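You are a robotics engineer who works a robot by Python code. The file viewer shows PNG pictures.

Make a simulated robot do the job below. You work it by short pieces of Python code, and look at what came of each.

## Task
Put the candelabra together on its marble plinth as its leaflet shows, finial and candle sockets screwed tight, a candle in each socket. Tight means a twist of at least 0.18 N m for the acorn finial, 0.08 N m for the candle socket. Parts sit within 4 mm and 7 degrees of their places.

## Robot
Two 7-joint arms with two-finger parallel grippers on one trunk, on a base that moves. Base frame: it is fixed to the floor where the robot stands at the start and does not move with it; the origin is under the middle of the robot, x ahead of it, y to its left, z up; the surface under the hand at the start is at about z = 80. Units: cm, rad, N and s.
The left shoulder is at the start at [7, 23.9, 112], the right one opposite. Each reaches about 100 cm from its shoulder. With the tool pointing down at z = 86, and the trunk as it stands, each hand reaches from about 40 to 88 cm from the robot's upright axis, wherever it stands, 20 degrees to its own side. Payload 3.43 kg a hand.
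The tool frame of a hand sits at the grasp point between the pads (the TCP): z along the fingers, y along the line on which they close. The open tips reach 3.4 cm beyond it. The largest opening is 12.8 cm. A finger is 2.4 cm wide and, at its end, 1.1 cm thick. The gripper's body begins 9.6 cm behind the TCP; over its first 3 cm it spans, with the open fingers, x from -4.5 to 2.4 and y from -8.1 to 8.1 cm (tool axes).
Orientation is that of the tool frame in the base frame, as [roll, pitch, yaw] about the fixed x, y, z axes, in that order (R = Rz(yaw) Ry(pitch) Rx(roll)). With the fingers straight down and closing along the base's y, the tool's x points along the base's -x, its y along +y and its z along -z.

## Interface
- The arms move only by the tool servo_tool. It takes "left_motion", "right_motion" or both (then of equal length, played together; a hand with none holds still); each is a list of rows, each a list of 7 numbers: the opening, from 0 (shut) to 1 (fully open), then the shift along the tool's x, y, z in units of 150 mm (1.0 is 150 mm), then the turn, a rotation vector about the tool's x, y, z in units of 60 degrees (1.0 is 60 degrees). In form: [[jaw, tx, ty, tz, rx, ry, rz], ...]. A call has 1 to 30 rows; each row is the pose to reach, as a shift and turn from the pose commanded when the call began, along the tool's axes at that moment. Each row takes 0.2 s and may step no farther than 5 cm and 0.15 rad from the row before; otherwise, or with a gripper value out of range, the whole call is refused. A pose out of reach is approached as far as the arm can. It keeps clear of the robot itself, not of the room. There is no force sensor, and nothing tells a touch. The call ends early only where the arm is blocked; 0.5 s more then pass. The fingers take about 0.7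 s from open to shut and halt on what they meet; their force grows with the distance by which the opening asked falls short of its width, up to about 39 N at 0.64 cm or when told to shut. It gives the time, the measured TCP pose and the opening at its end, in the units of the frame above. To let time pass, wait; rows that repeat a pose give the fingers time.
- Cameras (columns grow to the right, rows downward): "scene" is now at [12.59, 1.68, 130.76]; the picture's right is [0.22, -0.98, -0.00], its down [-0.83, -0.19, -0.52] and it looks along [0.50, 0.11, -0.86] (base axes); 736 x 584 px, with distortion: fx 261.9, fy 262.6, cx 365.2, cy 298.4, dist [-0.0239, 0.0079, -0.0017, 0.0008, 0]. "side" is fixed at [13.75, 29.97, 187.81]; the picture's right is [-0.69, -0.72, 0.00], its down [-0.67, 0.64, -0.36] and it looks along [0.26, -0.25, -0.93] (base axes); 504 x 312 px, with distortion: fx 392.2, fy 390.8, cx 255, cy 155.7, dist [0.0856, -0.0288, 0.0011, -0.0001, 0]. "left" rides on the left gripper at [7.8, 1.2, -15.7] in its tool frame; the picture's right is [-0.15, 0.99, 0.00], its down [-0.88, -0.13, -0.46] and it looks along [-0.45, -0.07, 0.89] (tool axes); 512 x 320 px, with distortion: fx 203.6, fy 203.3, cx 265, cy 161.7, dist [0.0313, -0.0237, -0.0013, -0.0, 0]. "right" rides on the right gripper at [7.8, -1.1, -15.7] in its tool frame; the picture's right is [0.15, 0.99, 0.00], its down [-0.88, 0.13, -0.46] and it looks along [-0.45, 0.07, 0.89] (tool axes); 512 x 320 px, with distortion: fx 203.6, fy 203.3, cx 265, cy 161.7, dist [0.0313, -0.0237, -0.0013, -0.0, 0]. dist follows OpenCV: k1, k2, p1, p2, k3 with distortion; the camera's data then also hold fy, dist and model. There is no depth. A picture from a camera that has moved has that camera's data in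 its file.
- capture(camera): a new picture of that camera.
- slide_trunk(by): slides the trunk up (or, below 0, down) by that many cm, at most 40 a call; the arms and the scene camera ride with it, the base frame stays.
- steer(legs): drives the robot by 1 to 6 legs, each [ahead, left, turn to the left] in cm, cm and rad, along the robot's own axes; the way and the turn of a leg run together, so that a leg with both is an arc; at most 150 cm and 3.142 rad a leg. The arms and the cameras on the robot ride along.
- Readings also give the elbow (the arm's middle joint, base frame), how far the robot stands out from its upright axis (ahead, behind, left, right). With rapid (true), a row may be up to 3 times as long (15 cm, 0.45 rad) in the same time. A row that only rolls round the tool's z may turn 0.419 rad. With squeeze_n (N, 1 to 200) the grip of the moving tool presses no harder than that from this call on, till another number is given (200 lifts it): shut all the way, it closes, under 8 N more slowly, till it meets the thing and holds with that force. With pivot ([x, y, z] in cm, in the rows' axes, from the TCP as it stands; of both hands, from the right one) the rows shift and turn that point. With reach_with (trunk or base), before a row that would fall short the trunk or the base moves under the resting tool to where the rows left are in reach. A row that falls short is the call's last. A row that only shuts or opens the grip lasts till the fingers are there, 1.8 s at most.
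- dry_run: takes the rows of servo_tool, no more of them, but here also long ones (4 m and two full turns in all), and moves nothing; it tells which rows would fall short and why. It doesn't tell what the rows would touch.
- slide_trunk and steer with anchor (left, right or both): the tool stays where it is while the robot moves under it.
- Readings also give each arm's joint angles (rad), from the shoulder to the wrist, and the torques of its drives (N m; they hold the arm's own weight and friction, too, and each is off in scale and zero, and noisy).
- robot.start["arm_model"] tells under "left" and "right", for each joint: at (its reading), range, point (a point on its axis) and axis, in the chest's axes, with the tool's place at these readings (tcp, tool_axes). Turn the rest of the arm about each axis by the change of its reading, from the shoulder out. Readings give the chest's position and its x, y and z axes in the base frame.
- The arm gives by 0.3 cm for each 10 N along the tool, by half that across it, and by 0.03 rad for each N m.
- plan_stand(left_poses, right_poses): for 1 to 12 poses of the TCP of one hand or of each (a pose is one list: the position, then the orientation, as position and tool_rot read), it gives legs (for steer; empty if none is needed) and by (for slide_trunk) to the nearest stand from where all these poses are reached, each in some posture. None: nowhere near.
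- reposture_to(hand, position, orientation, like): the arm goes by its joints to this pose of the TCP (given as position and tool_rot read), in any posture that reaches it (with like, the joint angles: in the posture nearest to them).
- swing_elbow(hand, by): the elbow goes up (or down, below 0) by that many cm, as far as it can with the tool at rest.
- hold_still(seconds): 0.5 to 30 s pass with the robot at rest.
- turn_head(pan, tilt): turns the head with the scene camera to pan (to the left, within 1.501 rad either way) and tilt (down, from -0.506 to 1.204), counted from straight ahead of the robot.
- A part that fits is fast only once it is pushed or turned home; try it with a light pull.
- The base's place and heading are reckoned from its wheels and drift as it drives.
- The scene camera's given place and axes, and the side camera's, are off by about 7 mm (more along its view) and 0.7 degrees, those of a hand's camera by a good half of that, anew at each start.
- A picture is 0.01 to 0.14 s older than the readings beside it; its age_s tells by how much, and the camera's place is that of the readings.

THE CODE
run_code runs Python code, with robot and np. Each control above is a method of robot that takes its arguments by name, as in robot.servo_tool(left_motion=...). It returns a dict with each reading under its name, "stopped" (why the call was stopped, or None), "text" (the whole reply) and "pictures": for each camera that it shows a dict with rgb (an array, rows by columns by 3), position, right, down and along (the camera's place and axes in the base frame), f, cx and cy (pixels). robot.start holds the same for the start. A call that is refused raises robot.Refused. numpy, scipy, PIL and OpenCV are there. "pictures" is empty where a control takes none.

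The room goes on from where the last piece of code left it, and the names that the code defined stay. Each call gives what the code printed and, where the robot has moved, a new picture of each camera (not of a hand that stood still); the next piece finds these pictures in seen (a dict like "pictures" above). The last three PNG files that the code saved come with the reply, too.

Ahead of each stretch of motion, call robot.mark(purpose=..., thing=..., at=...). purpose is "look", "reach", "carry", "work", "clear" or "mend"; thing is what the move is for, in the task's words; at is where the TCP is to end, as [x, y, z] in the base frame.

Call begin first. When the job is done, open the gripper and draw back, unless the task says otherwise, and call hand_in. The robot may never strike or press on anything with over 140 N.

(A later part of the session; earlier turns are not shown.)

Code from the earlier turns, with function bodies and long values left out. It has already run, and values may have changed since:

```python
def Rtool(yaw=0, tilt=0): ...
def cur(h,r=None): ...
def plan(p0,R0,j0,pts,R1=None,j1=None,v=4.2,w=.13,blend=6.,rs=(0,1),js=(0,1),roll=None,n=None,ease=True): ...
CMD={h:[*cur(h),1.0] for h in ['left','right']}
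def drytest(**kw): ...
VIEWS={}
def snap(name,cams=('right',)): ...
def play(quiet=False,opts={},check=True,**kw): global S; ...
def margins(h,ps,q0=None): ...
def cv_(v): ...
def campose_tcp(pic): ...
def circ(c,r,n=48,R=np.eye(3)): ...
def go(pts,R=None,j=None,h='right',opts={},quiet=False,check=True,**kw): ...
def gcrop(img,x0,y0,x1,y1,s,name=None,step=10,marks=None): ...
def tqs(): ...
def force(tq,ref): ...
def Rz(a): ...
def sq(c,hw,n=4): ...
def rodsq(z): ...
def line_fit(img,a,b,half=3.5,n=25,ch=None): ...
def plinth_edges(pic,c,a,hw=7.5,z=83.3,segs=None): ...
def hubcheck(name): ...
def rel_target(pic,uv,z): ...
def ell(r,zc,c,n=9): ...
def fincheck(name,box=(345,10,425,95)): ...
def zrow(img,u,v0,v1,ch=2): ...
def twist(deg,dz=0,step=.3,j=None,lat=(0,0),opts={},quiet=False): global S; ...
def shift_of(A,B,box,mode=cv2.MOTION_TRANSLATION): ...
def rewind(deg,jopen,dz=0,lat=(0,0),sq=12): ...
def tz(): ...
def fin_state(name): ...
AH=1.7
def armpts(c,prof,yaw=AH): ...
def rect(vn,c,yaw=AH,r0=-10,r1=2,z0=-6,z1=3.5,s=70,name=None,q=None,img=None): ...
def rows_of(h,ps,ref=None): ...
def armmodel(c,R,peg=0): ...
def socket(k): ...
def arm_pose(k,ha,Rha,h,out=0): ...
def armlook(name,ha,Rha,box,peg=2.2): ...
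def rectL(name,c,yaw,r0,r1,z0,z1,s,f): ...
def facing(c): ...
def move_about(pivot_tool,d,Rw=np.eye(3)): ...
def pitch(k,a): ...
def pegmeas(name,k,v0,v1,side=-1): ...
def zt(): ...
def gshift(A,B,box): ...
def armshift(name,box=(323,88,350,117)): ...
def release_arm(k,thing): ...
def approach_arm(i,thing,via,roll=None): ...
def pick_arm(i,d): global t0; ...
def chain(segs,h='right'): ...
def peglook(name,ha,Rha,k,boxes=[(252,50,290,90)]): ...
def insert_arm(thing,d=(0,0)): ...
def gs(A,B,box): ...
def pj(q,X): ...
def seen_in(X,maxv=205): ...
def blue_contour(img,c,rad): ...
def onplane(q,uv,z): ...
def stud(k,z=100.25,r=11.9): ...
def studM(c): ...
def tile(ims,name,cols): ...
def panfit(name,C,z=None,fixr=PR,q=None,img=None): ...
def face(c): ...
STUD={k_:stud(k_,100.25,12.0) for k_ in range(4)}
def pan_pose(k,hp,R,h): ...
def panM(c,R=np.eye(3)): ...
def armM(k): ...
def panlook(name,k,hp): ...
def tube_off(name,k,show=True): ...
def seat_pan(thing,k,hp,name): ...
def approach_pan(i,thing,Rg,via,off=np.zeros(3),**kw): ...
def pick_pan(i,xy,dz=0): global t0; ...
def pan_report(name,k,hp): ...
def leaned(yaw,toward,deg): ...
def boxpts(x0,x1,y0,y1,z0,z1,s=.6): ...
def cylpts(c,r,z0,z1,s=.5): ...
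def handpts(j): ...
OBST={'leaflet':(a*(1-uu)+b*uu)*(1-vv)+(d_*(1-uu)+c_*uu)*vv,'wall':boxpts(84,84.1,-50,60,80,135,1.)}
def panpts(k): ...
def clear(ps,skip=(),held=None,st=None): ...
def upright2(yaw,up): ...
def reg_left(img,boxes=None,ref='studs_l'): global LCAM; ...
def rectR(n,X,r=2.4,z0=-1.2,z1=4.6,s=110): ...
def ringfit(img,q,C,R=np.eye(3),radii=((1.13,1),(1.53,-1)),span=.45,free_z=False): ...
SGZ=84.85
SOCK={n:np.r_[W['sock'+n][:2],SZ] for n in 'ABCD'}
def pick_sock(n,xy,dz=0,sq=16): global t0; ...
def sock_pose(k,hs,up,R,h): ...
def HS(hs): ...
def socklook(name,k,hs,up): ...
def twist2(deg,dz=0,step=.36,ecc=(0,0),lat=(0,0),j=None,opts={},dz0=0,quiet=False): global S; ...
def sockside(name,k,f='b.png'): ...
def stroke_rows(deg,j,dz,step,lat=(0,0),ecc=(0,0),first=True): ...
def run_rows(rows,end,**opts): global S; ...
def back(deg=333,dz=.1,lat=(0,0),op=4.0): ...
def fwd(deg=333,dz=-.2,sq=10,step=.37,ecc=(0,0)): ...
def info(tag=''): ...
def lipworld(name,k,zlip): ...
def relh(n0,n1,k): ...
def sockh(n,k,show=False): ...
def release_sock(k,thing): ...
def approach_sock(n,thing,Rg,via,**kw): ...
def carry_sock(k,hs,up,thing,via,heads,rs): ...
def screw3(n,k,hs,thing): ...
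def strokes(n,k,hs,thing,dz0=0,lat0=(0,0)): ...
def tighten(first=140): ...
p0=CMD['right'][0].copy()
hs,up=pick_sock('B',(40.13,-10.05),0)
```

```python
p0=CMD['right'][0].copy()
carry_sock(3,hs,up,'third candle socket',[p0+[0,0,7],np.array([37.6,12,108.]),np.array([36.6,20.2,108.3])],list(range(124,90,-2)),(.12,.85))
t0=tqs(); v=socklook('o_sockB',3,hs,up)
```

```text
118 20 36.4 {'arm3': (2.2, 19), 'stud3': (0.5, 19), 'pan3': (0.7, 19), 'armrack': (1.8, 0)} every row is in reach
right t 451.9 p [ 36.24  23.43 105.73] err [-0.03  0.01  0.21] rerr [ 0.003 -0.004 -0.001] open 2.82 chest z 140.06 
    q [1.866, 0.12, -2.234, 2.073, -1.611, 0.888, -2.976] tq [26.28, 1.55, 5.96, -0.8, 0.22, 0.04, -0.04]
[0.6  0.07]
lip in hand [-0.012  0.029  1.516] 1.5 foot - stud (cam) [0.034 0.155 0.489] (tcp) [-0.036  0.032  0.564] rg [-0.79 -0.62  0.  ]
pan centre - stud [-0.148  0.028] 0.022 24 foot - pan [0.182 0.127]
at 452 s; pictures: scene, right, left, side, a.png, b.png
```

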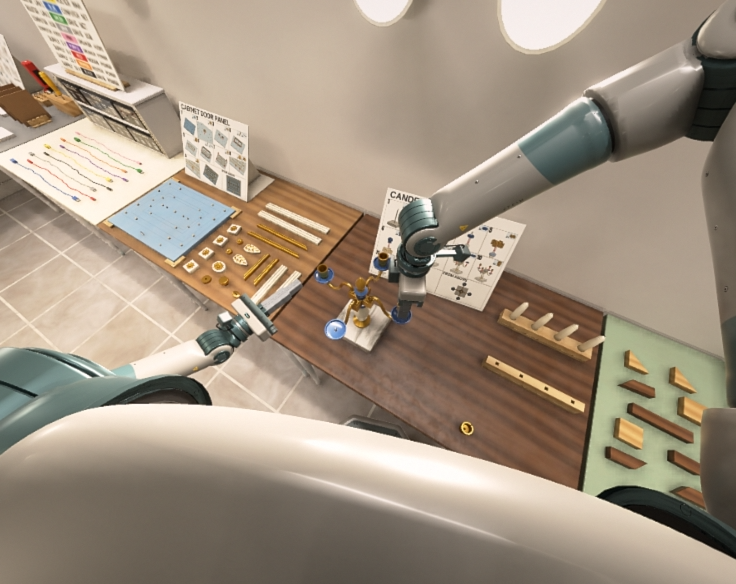

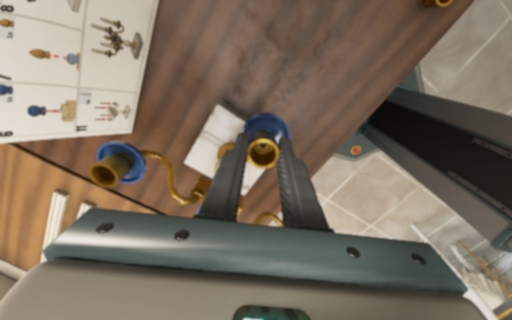

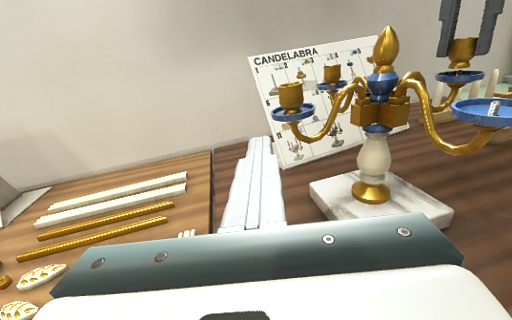

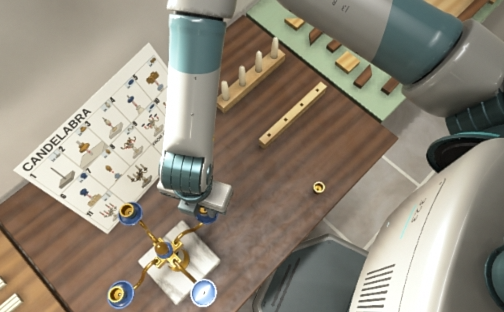

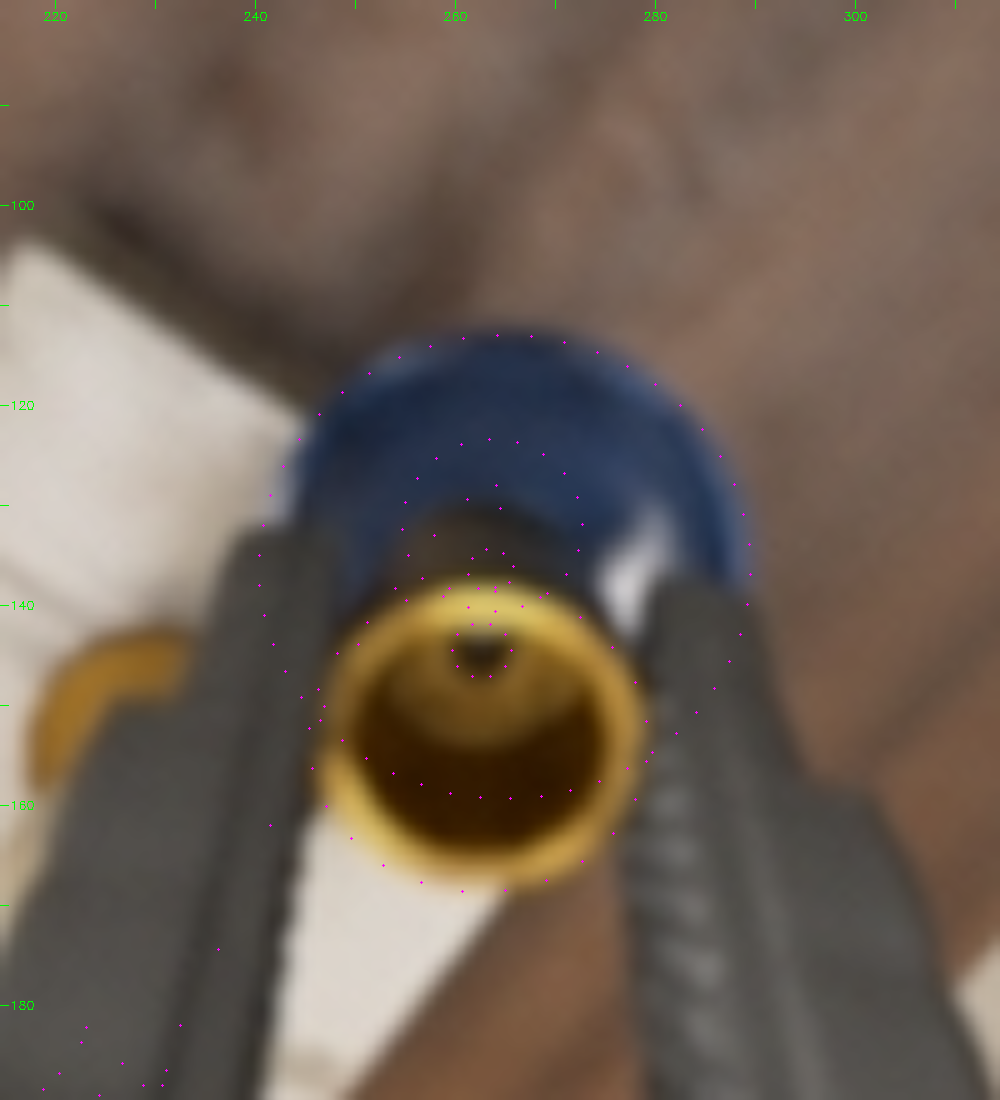

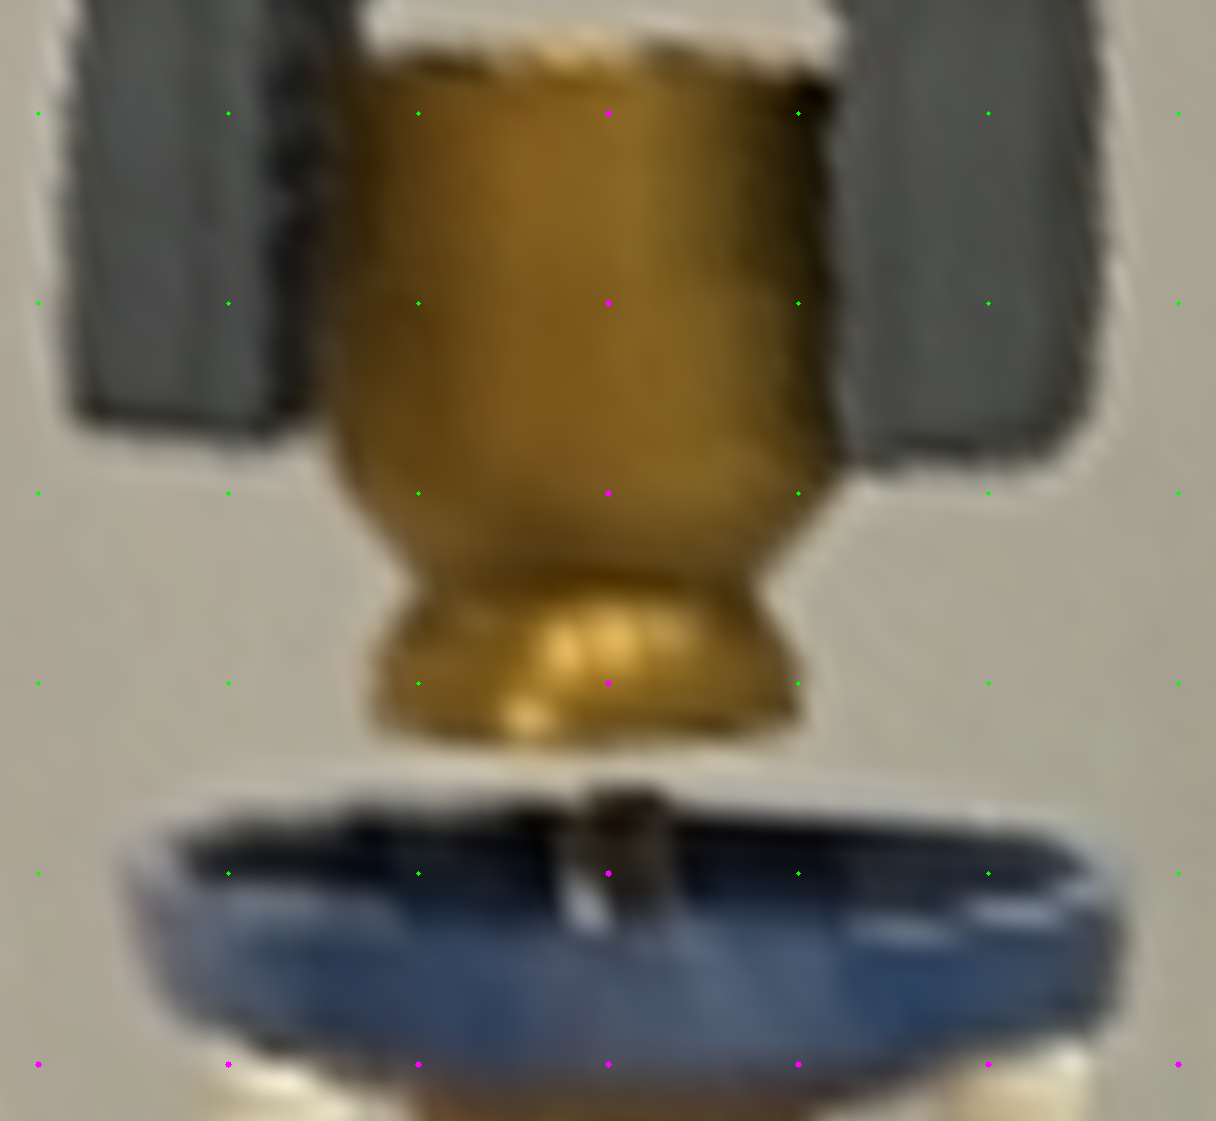

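```python
p0=CMD['right'][0].copy(); dx,dy=-.145,-.10
go([p0+[dx,dy,-.02],p0+[dx,dy,-.08],p0+[dx,dy,-.65]],n=4,ease=False,blend=.03,quiet=True); info('low')
v=socklook('o_sockB2',3,hs,up)
```

```text
low t 453.5 p [ 36.02  23.31 104.89] err [-0.11 -0.01  0.02] open 2.82 q7 -2.955 F [ 0.6  1.4 -0.4] tz (-0.1, -0.0009)
[0.68 0.1 ]
lip in hand [-0.007  0.024  1.516] 1.43 foot - stud (cam) [-0.265 -0.031 -0.282] (tcp) [-0.24  -0.085 -0.276] rg [-0.79 -0.62  0.  ]
pan centre - stud [-0.211 -0.035] 0.011 20 foot - pan [-0.054  0.004]
at 454 s; pictures: scene, right, side, a.png, b.png
```

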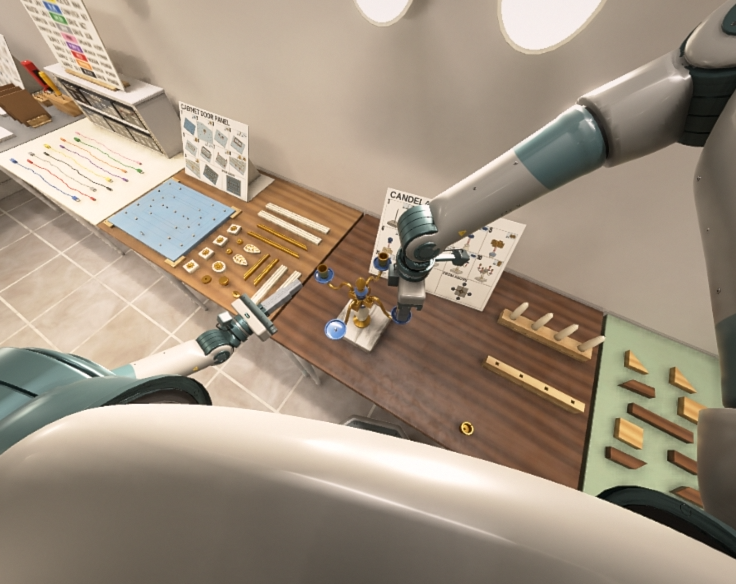

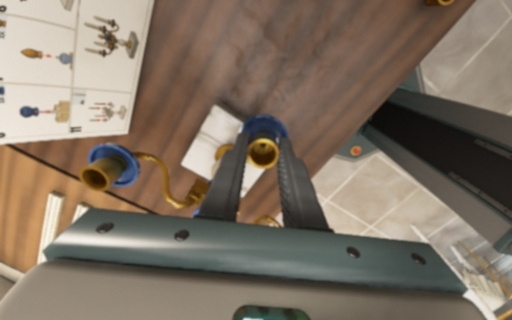

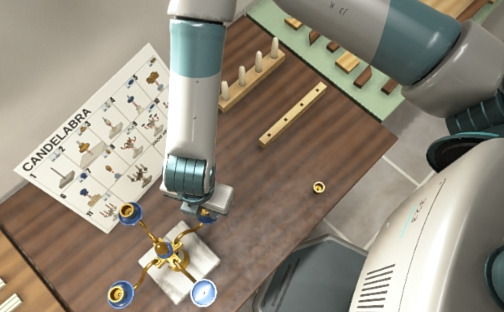

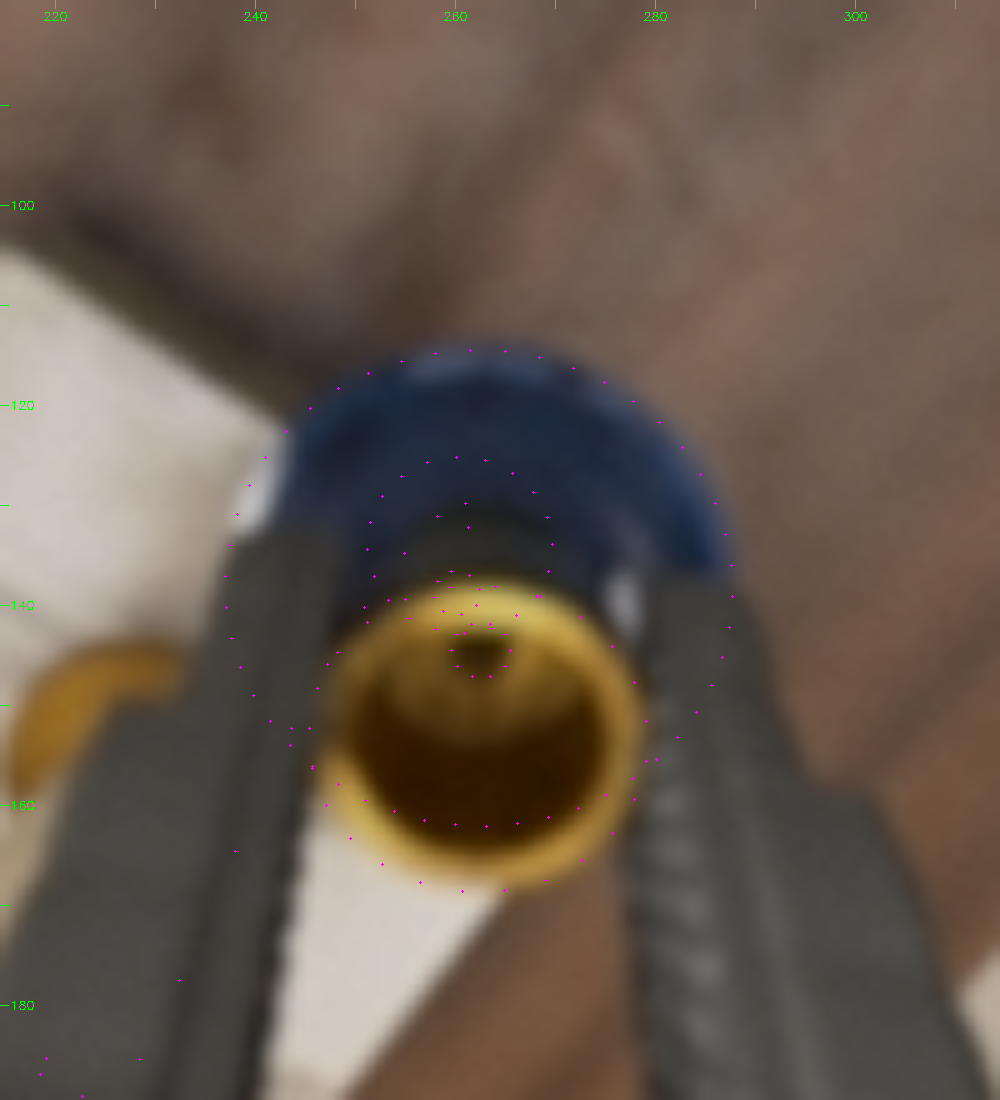

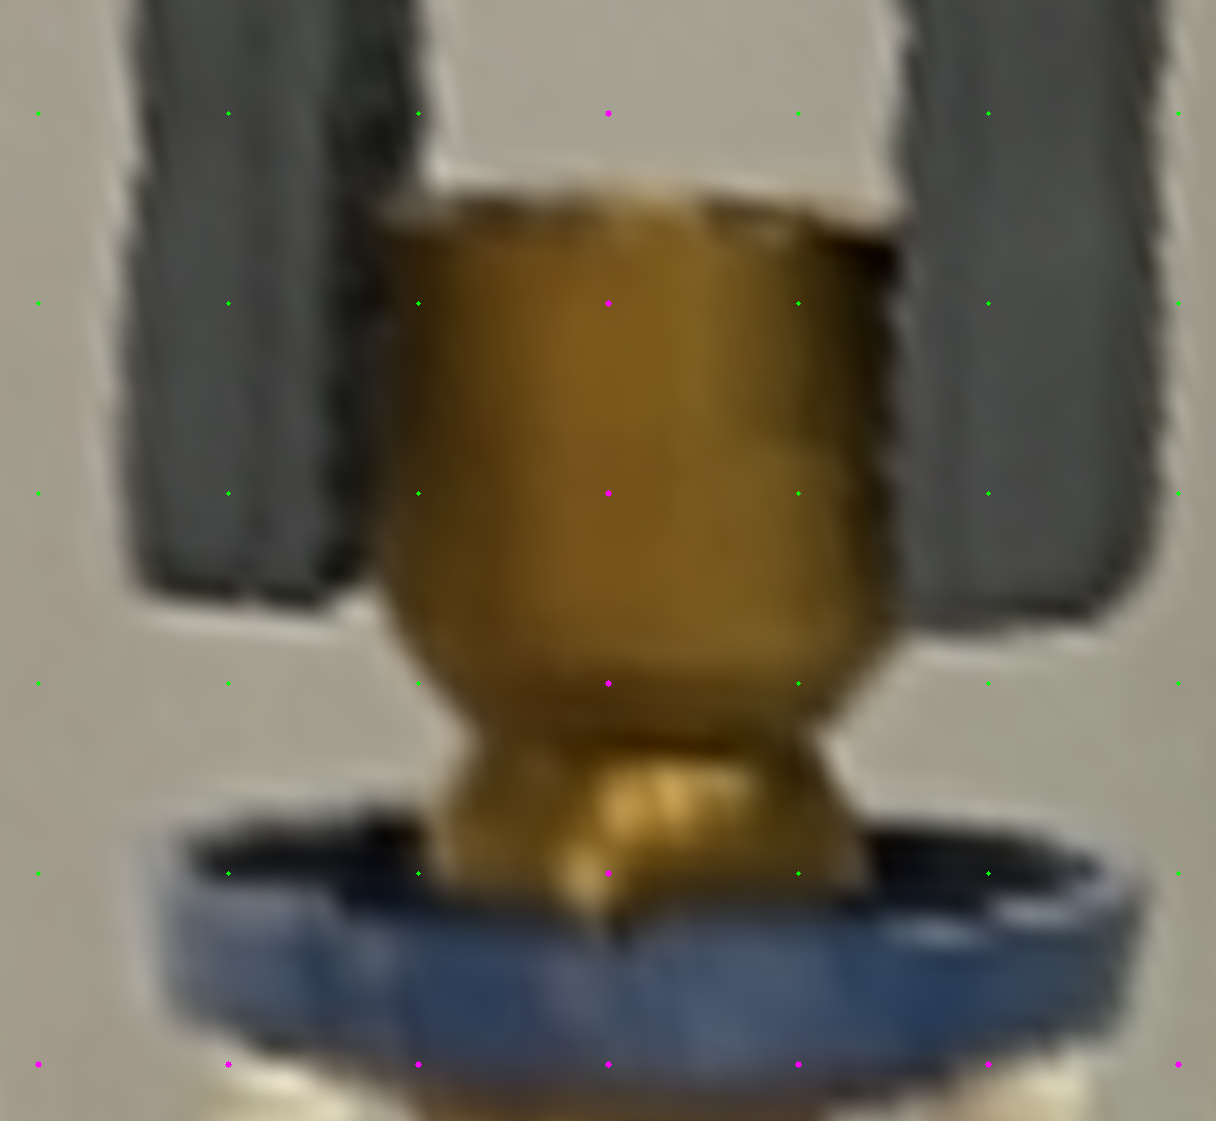

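```python
p0=CMD['right'][0].copy()
go([p0+[.07,.03,-.5]],n=2,ease=False,quiet=True); info('low')
v=socklook('o_sockB3',3,hs,up)
```

```text
low t 454.4 p [ 36.03  23.27 104.43] err [-0.17 -0.08  0.06] open 2.82 q7 -2.95 F [0.1 3.7 2.2] tz (-0.04, -0.0019)
[0.73 0.05]
lip in hand [0.007 0.043 1.516] 1.45 foot - stud (cam) [-0.074 -0.113 -0.725] (tcp) [-0.255 -0.121 -0.736] rg [-0.79 -0.62  0.  ]
pan centre - stud [-0.056 -0.145] 0.015 18 foot - pan [-0.018  0.032]
at 454 s; pictures: scene, right, side, a.png, b.png
```

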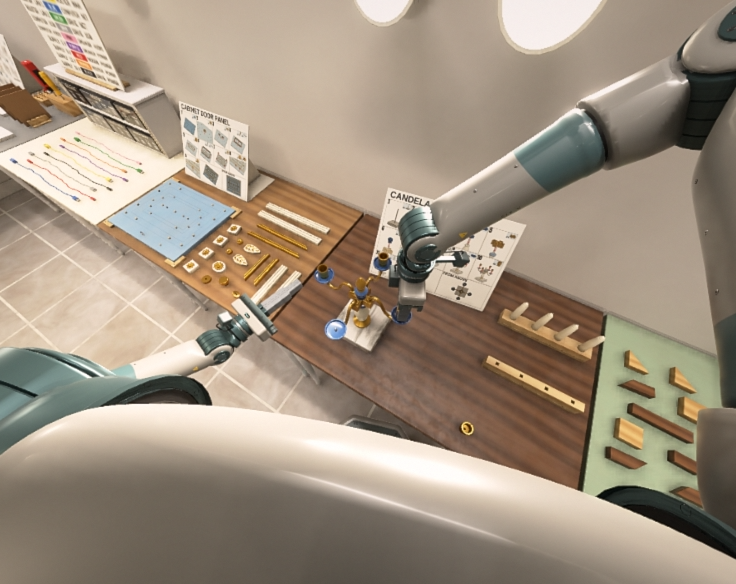

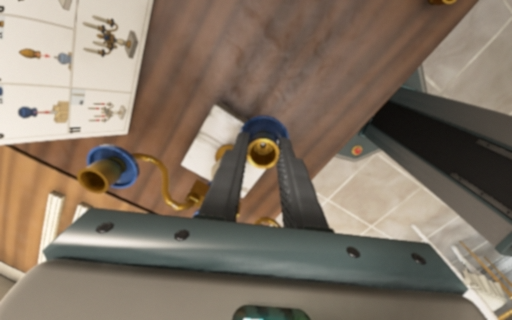

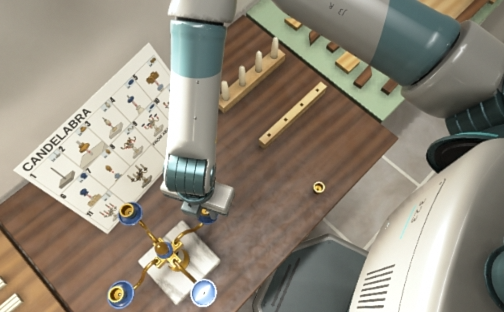

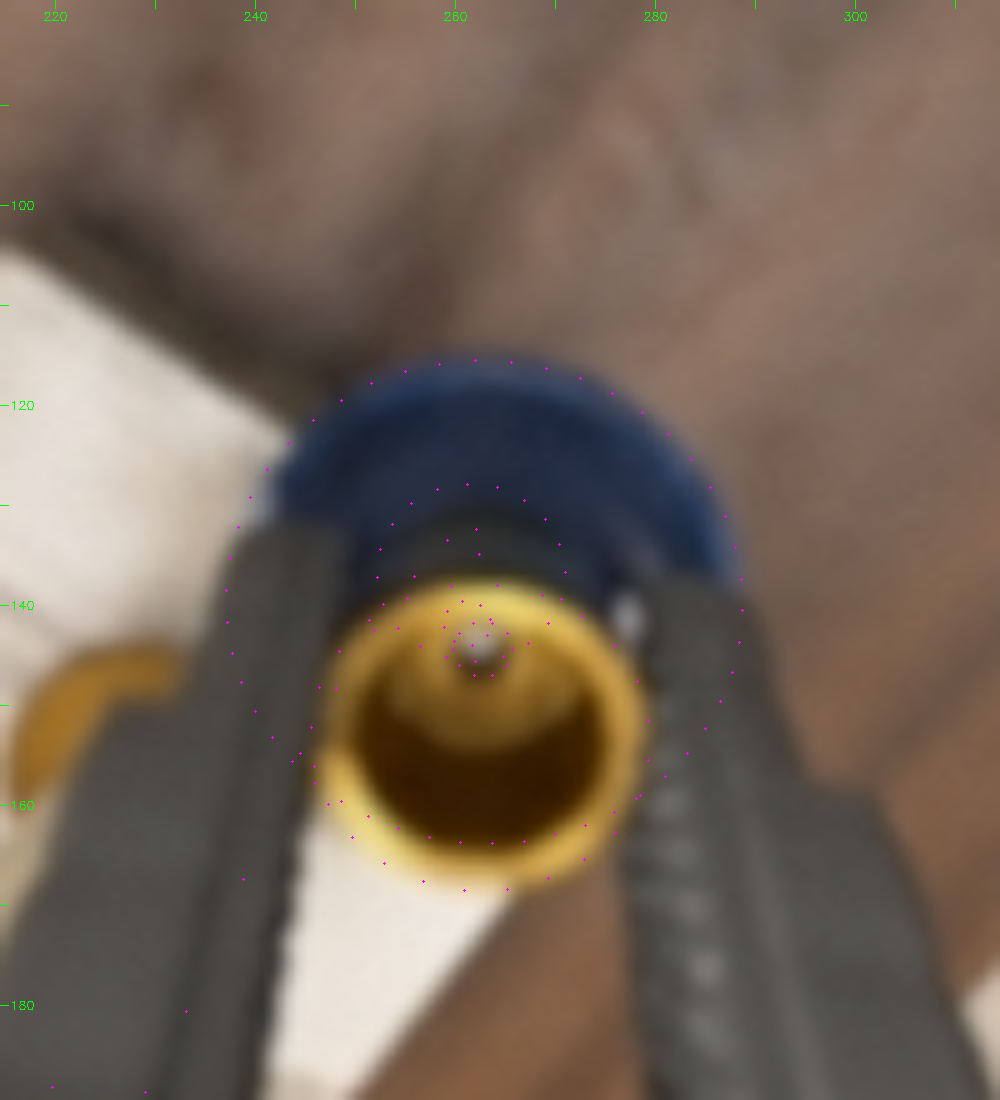

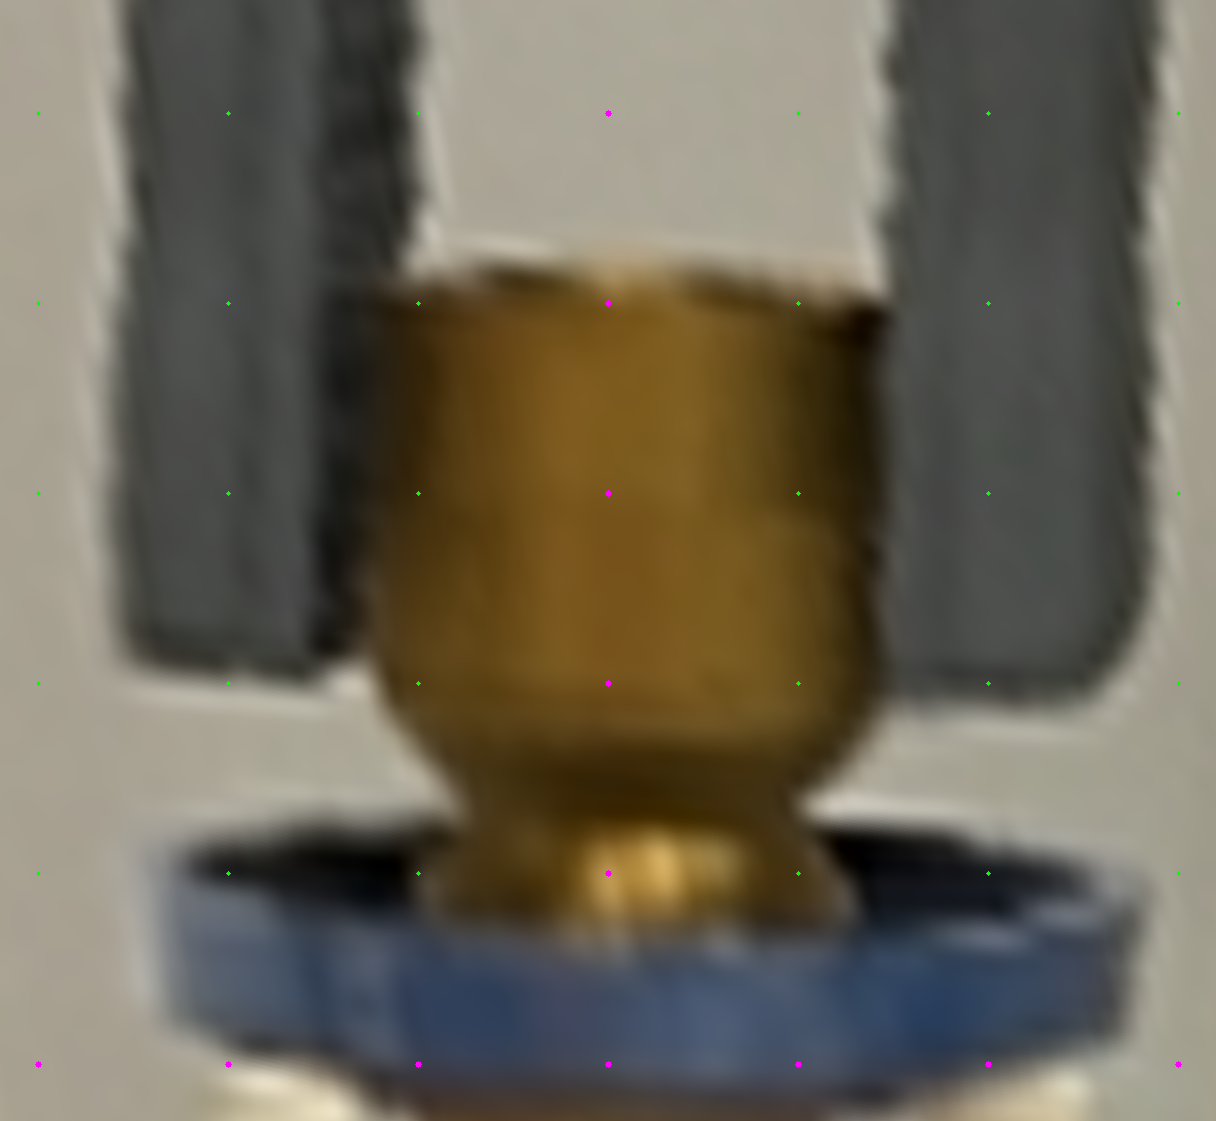

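```python
strokes('B',3,np.array([0.0,0.02,1.58]),'third candle socket',0.0,(0.02,0.02))
print(CMD['right'][0])
```

```text
[ 1.012  4.03  -0.079]
fwd1 t 458.2 p [ 36.24  23.22 104.26] err [ 0.03 -0.15  0.01] open 2.83 q7 2.815 F [-0.3  0.6  0.7] tz (-0.06, -0.0031)
  height [ 0.978  4.046 -0.068] lip [-0.09  0.14] 1.49
fwd2 t 467.2 p [ 36.24  23.2  104.15] err [ 0.04 -0.16 -0.01] open 2.88 q7 2.813 F [ 1.   0.8 -1.6] tz (0.0, 0.0009)
  height [ 0.916  3.973 -0.067] lip [-0.11  0.08] 1.52
fwd3 t 476.4 p [ 36.14  23.29 104.08] err [-0.06 -0.07  0.01] open 2.76 q7 2.817 F [ 0.5  1.5 -0.6] tz (-0.08, -0.0011)
  height [ 0.907  3.923 -0.056] lip [-0.03 -0.04] 1.51
[ 36.197  23.357 104.166]
at 480 s; pictures: scene, right, side, b.png
```

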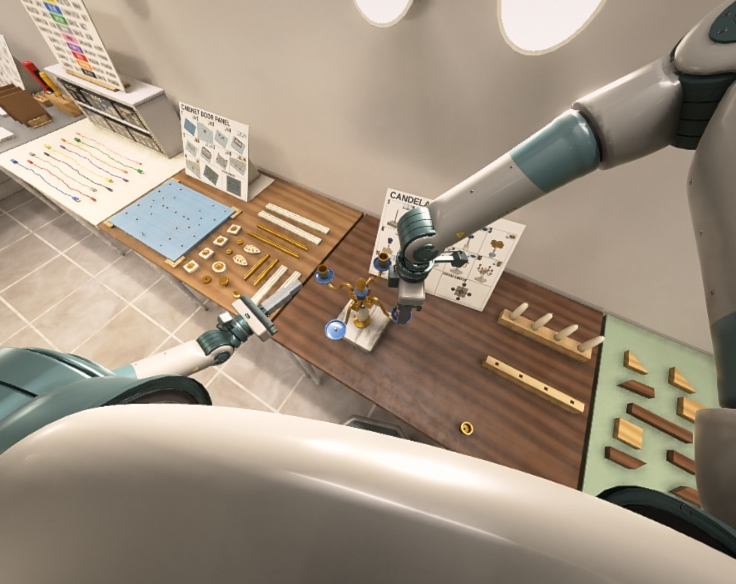

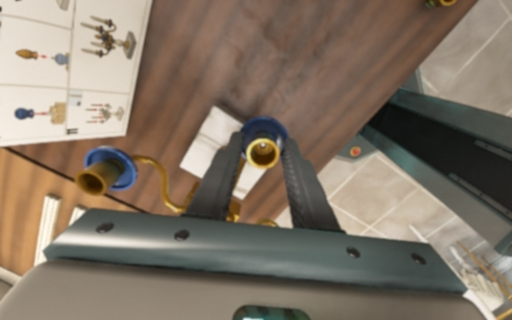

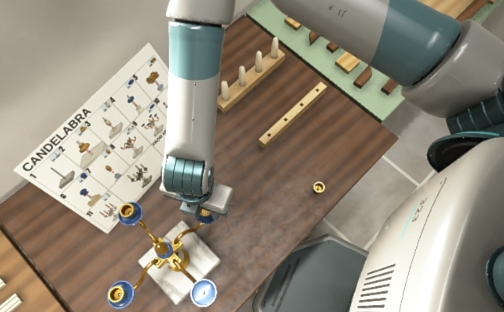

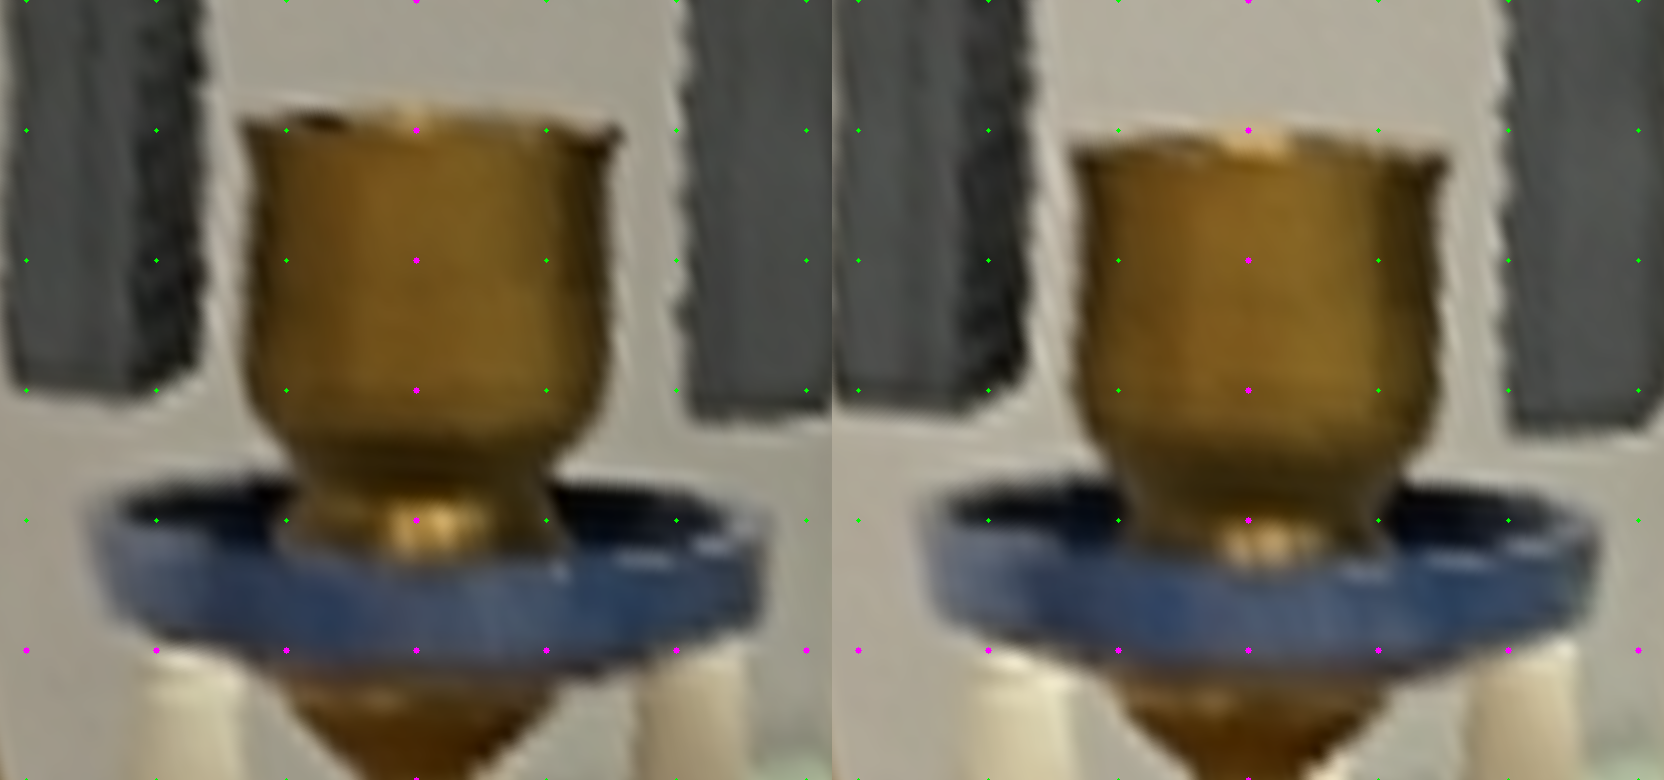

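```python
for i in range(4):
    r=robot.capture(camera='side'); print([k for k in r.keys()] if i==0 else '', r.get('right_joint torques'))
```

```text
['stopped', 'text', 'taken', 'pictures'] None
 None
 None
 None
at 480 s; pictures: none, as the robot has not moved
```

```python
def seat(first=115,lim=.035):
    fwd(first,dz=-.12,sq=11,step=.33); info('t%d'%first); tot=first; Q=[tz()]
    while tot<320 and Q[-1][0]<lim:
        d=18
        twist2(d,step=.32,quiet=True); tot+=d; info('t%d'%tot); Q.append(tz())
    return Q
Q=seat()
sockside('t_sockB',3); print(sockh('t_sockB',3), lipworld('t_sockB',3,102.6))
gcrop(VIEWS['t_sockB_r']['rgb'],215,90,315,190,9,'a.png')
```

```text
t115 t 483.8 p [ 36.12  23.31 104.06] err [-0.08 -0.05  0.01] open 2.76 q7 -0.96 F [0.3 0.9 0.9] tz (-0.1, -0.0007)
t133 t 484.6 p [ 36.1  23.3 104.1] err [-0.1  -0.06  0.05] open 2.85 q7 -0.658 F [-0.6 -0.4 -0.1] tz (0.11, 0.0072)
(np.float64(0.994), np.float64(4.226), np.float64(-0.033)) (array([0.242, 0.023, 1.5  ]), np.float64(1.57), array([-0.221,  0.086]))
at 485 s; pictures: scene, right, side, b.png, a.png
```

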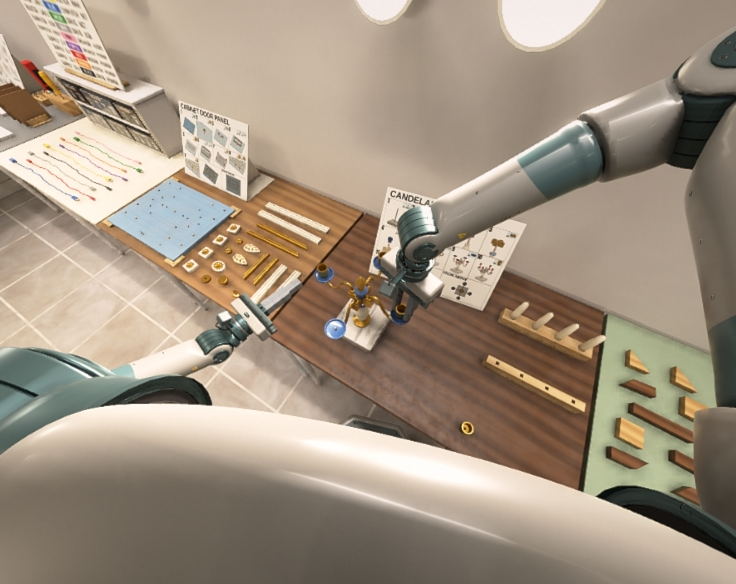

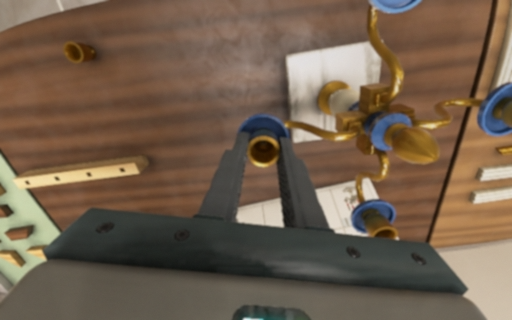

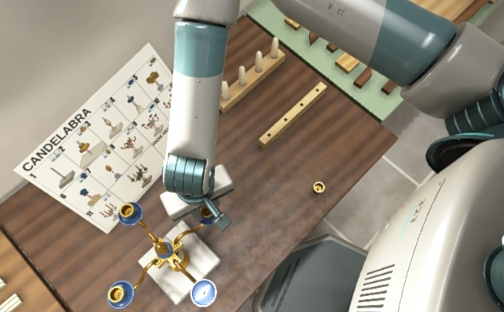

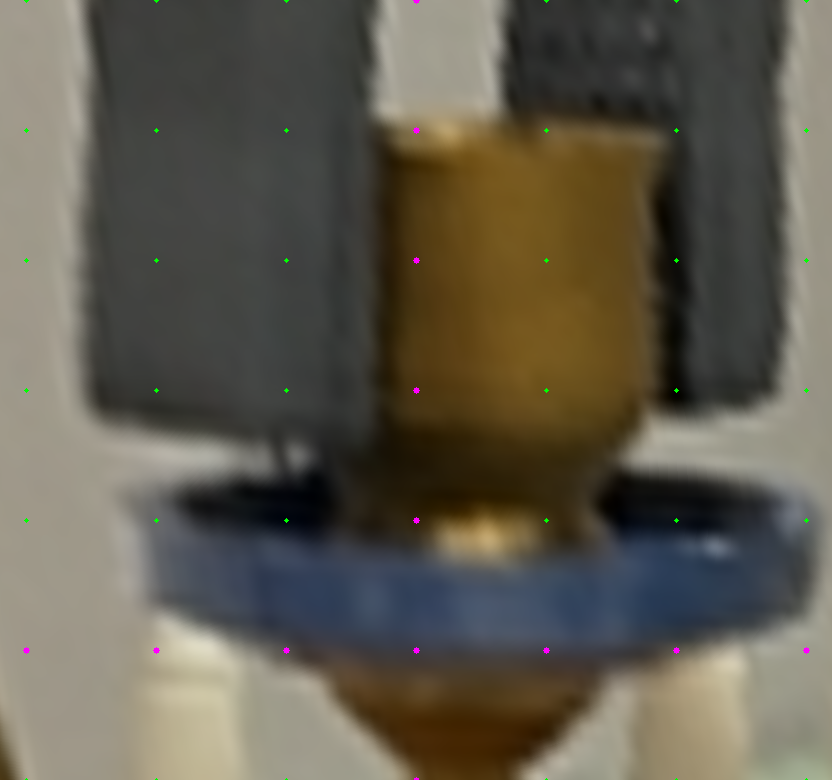

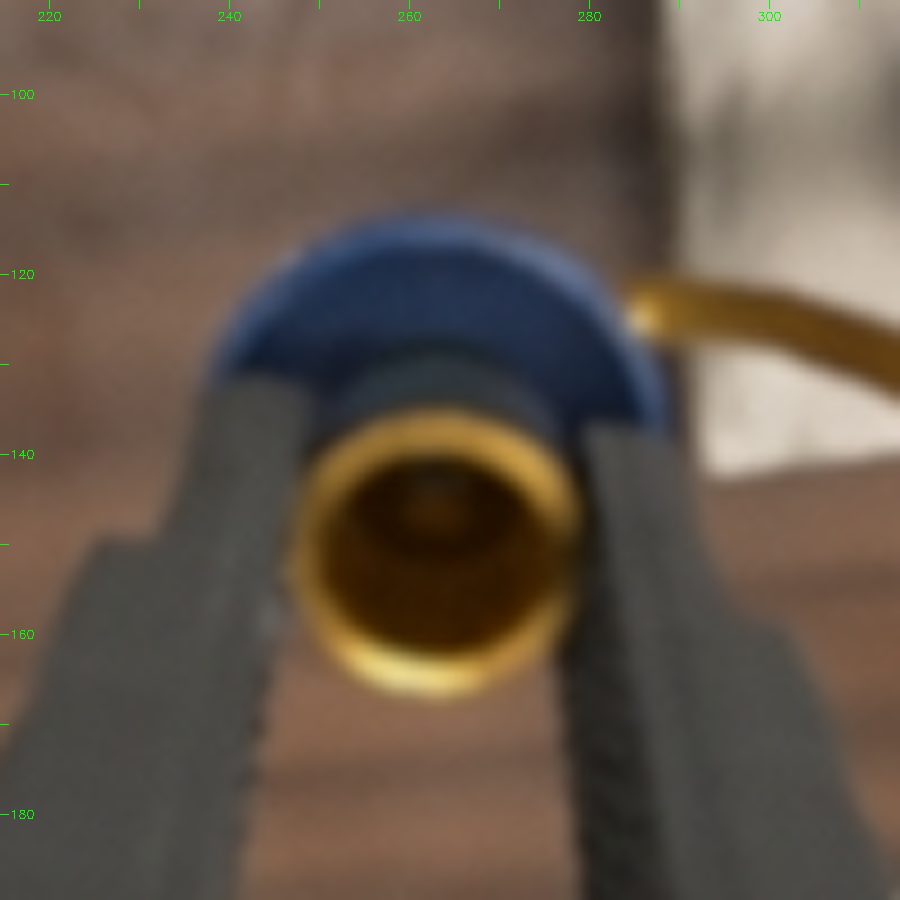

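```python
p0,R0,_=CMD['right']; pg=np.r_[SOCK['C'][:2],SGZ]
for dz in (0,3.6,5,7,9): print(dz,margins('right',[(pg+[0,0,dz],Rtool(50,0),0)]))
print(margins('right',[(np.r_[STUD[2][:2],z],Rtool(50,0),0) for z in (104,108,112,116)]))
st=[p0,R0,4.3/12.8]
for hd in (30,50,70):
    via=[p0+[0,0,5.5],np.array([35,15.,107]),np.array([30.5,4.,94]),pg+[2.0,2.6,4.6],pg+[0,0,3.6]]
    ps=plan(*st,via,Rtool(hd,0),4.8/12.8,blend=3.5,rs=(.15,.85),js=(.3,.7),w=.14)
    print(hd,len(ps),margins('right',ps),clear(ps,st=st),drytest(right=ps+[(pg,Rtool(hd,0),0)])[:200])
```

```text
0 [35.8]
3.6 [32.7]
5 [31.5]
7 [29.9]
9 [28.3]
[50.5, 49.7, 49.2, 49.0]
30 13 [45.8, 44.9, 41.9, 39.2, 37.3, 36.1, 35.3, 34.9, 34.5, 33.9, 33.4, 32.9, 32.7] {'arm3': (2.5, 0), 'stud3': (1.9, 0), 'pan3': (1.0, 0)} every row is in reach
50 14 [45.8, 44.8, 41.9, 39.6, 37.7, 36.5, 35.6, 35.1, 34.8, 34.4, 33.9, 33.4, 32.9, 32.7] {'arm3': (2.5, 0), 'stud3': (1.9, 0), 'pan3': (1.0, 0)} every row is in reach
70 16 [45.7, 44.7, 42.0, 40.0, 38.4, 37.2, 36.3, 35.6, 35.2, 34.9, 34.7, 34.3, 33.9, 33.4, 32.9, 32.7] {'arm3': (2.5, 0), 'stud3': (1.9, 0), 'pan3': (1.0, 0)} every row is in reach
at 485 s; pictures: scene, side
```

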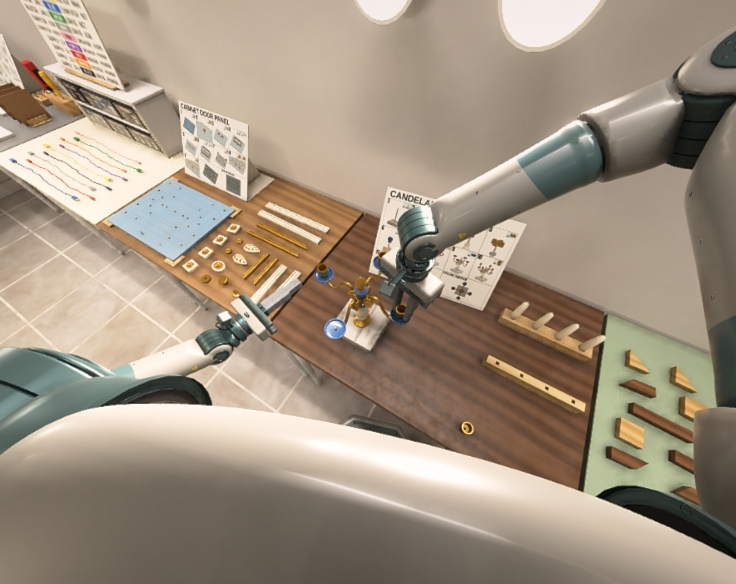

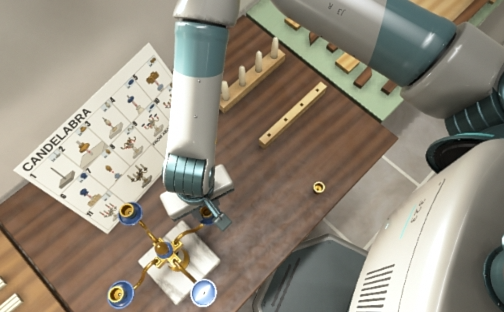

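```python
release_sock(3,'third candle socket')
p0=CMD['right'][0].copy()
def approach2(n,thing,Rg,via,**kw):
    pg=np.r_[SOCK[n][:2],SGZ]
    a=dict(blend=3.2,rs=(.17,.85),js=(.3,.7),w=.14); a.update(kw)
    ps=plan(*CMD['right'],via+[pg+[0,0,3.6]],Rg,4.8/12.8,**a); cl=clear(ps); print(len(ps),min(margins('right',ps)),cl,[p.round(1) for p,_,_ in ps[:4]])
    assert all(d>1.2 or i<=2 for nm,(d,i) in cl.items())
    robot.mark(purpose='reach',thing=thing,at=list(map(float,pg)))
    play(right=ps)
    nm='a_sock'+n; v=snap(nm,('right','left')); q=cv_(nm+'_r')
    X,s=ringfit(v['right']['rgb'],q,SOCK[n],radii=((1.13,1),(1.55,-1))); pc=campose_tcp(v['right'])[0]; print(X,s,'from tcp',X-pc,'cam-cmd',pc-CMD['right'][0])
    gcrop(v['right']['rgb'],225,105,305,185,11,'a.png',marks=pj(q,np.vstack([circ(X,1.13,24),circ(X,1.55,24)])))
    gcrop(v['left']['rgb'],255,20,512,165,6,'b.png')
    return X,pc
X,pc=approach2('C','fourth candle socket',Rtool(50,0),[p0+[0,0,6.5],np.array([34.8,14.,107]),np.array([30.2,3.6,94]),pg+[1.6,2.2,4.7]])
```

```text
14 32.7 {'arm3': (2.5, 0), 'stud3': (1.9, 0), 'pan3': (1.0, 0), 'sock3': (0.6, 0)} [array([ 36.2,  23.4, 105. ]), array([ 36.2,  23.3, 108. ]), array([ 35.8,  20.4, 109.4]), array([ 35.3,  17.2, 108.2])]
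right t 488.4 p [24.77 -4.99 88.56] err [ 0.22 -0.09  0.11] rerr [ 0.003  0.001 -0.   ] open 4.75 chest z 140.17 
    q [1.005, 0.86, -2.14, 2.47, -2.613, 1.342, -1.803] tq [14.1, 6.97, 1.67, 6.6, 0.32, 0.16, -0.11]
[24.579 -4.915 83.35 ] 1.58 from tcp [-0.186  0.168 -5.235] cam-cmd [ 0.215 -0.182  0.135]
at 488 s; pictures: scene, right, left, side, a.png, b.png
```

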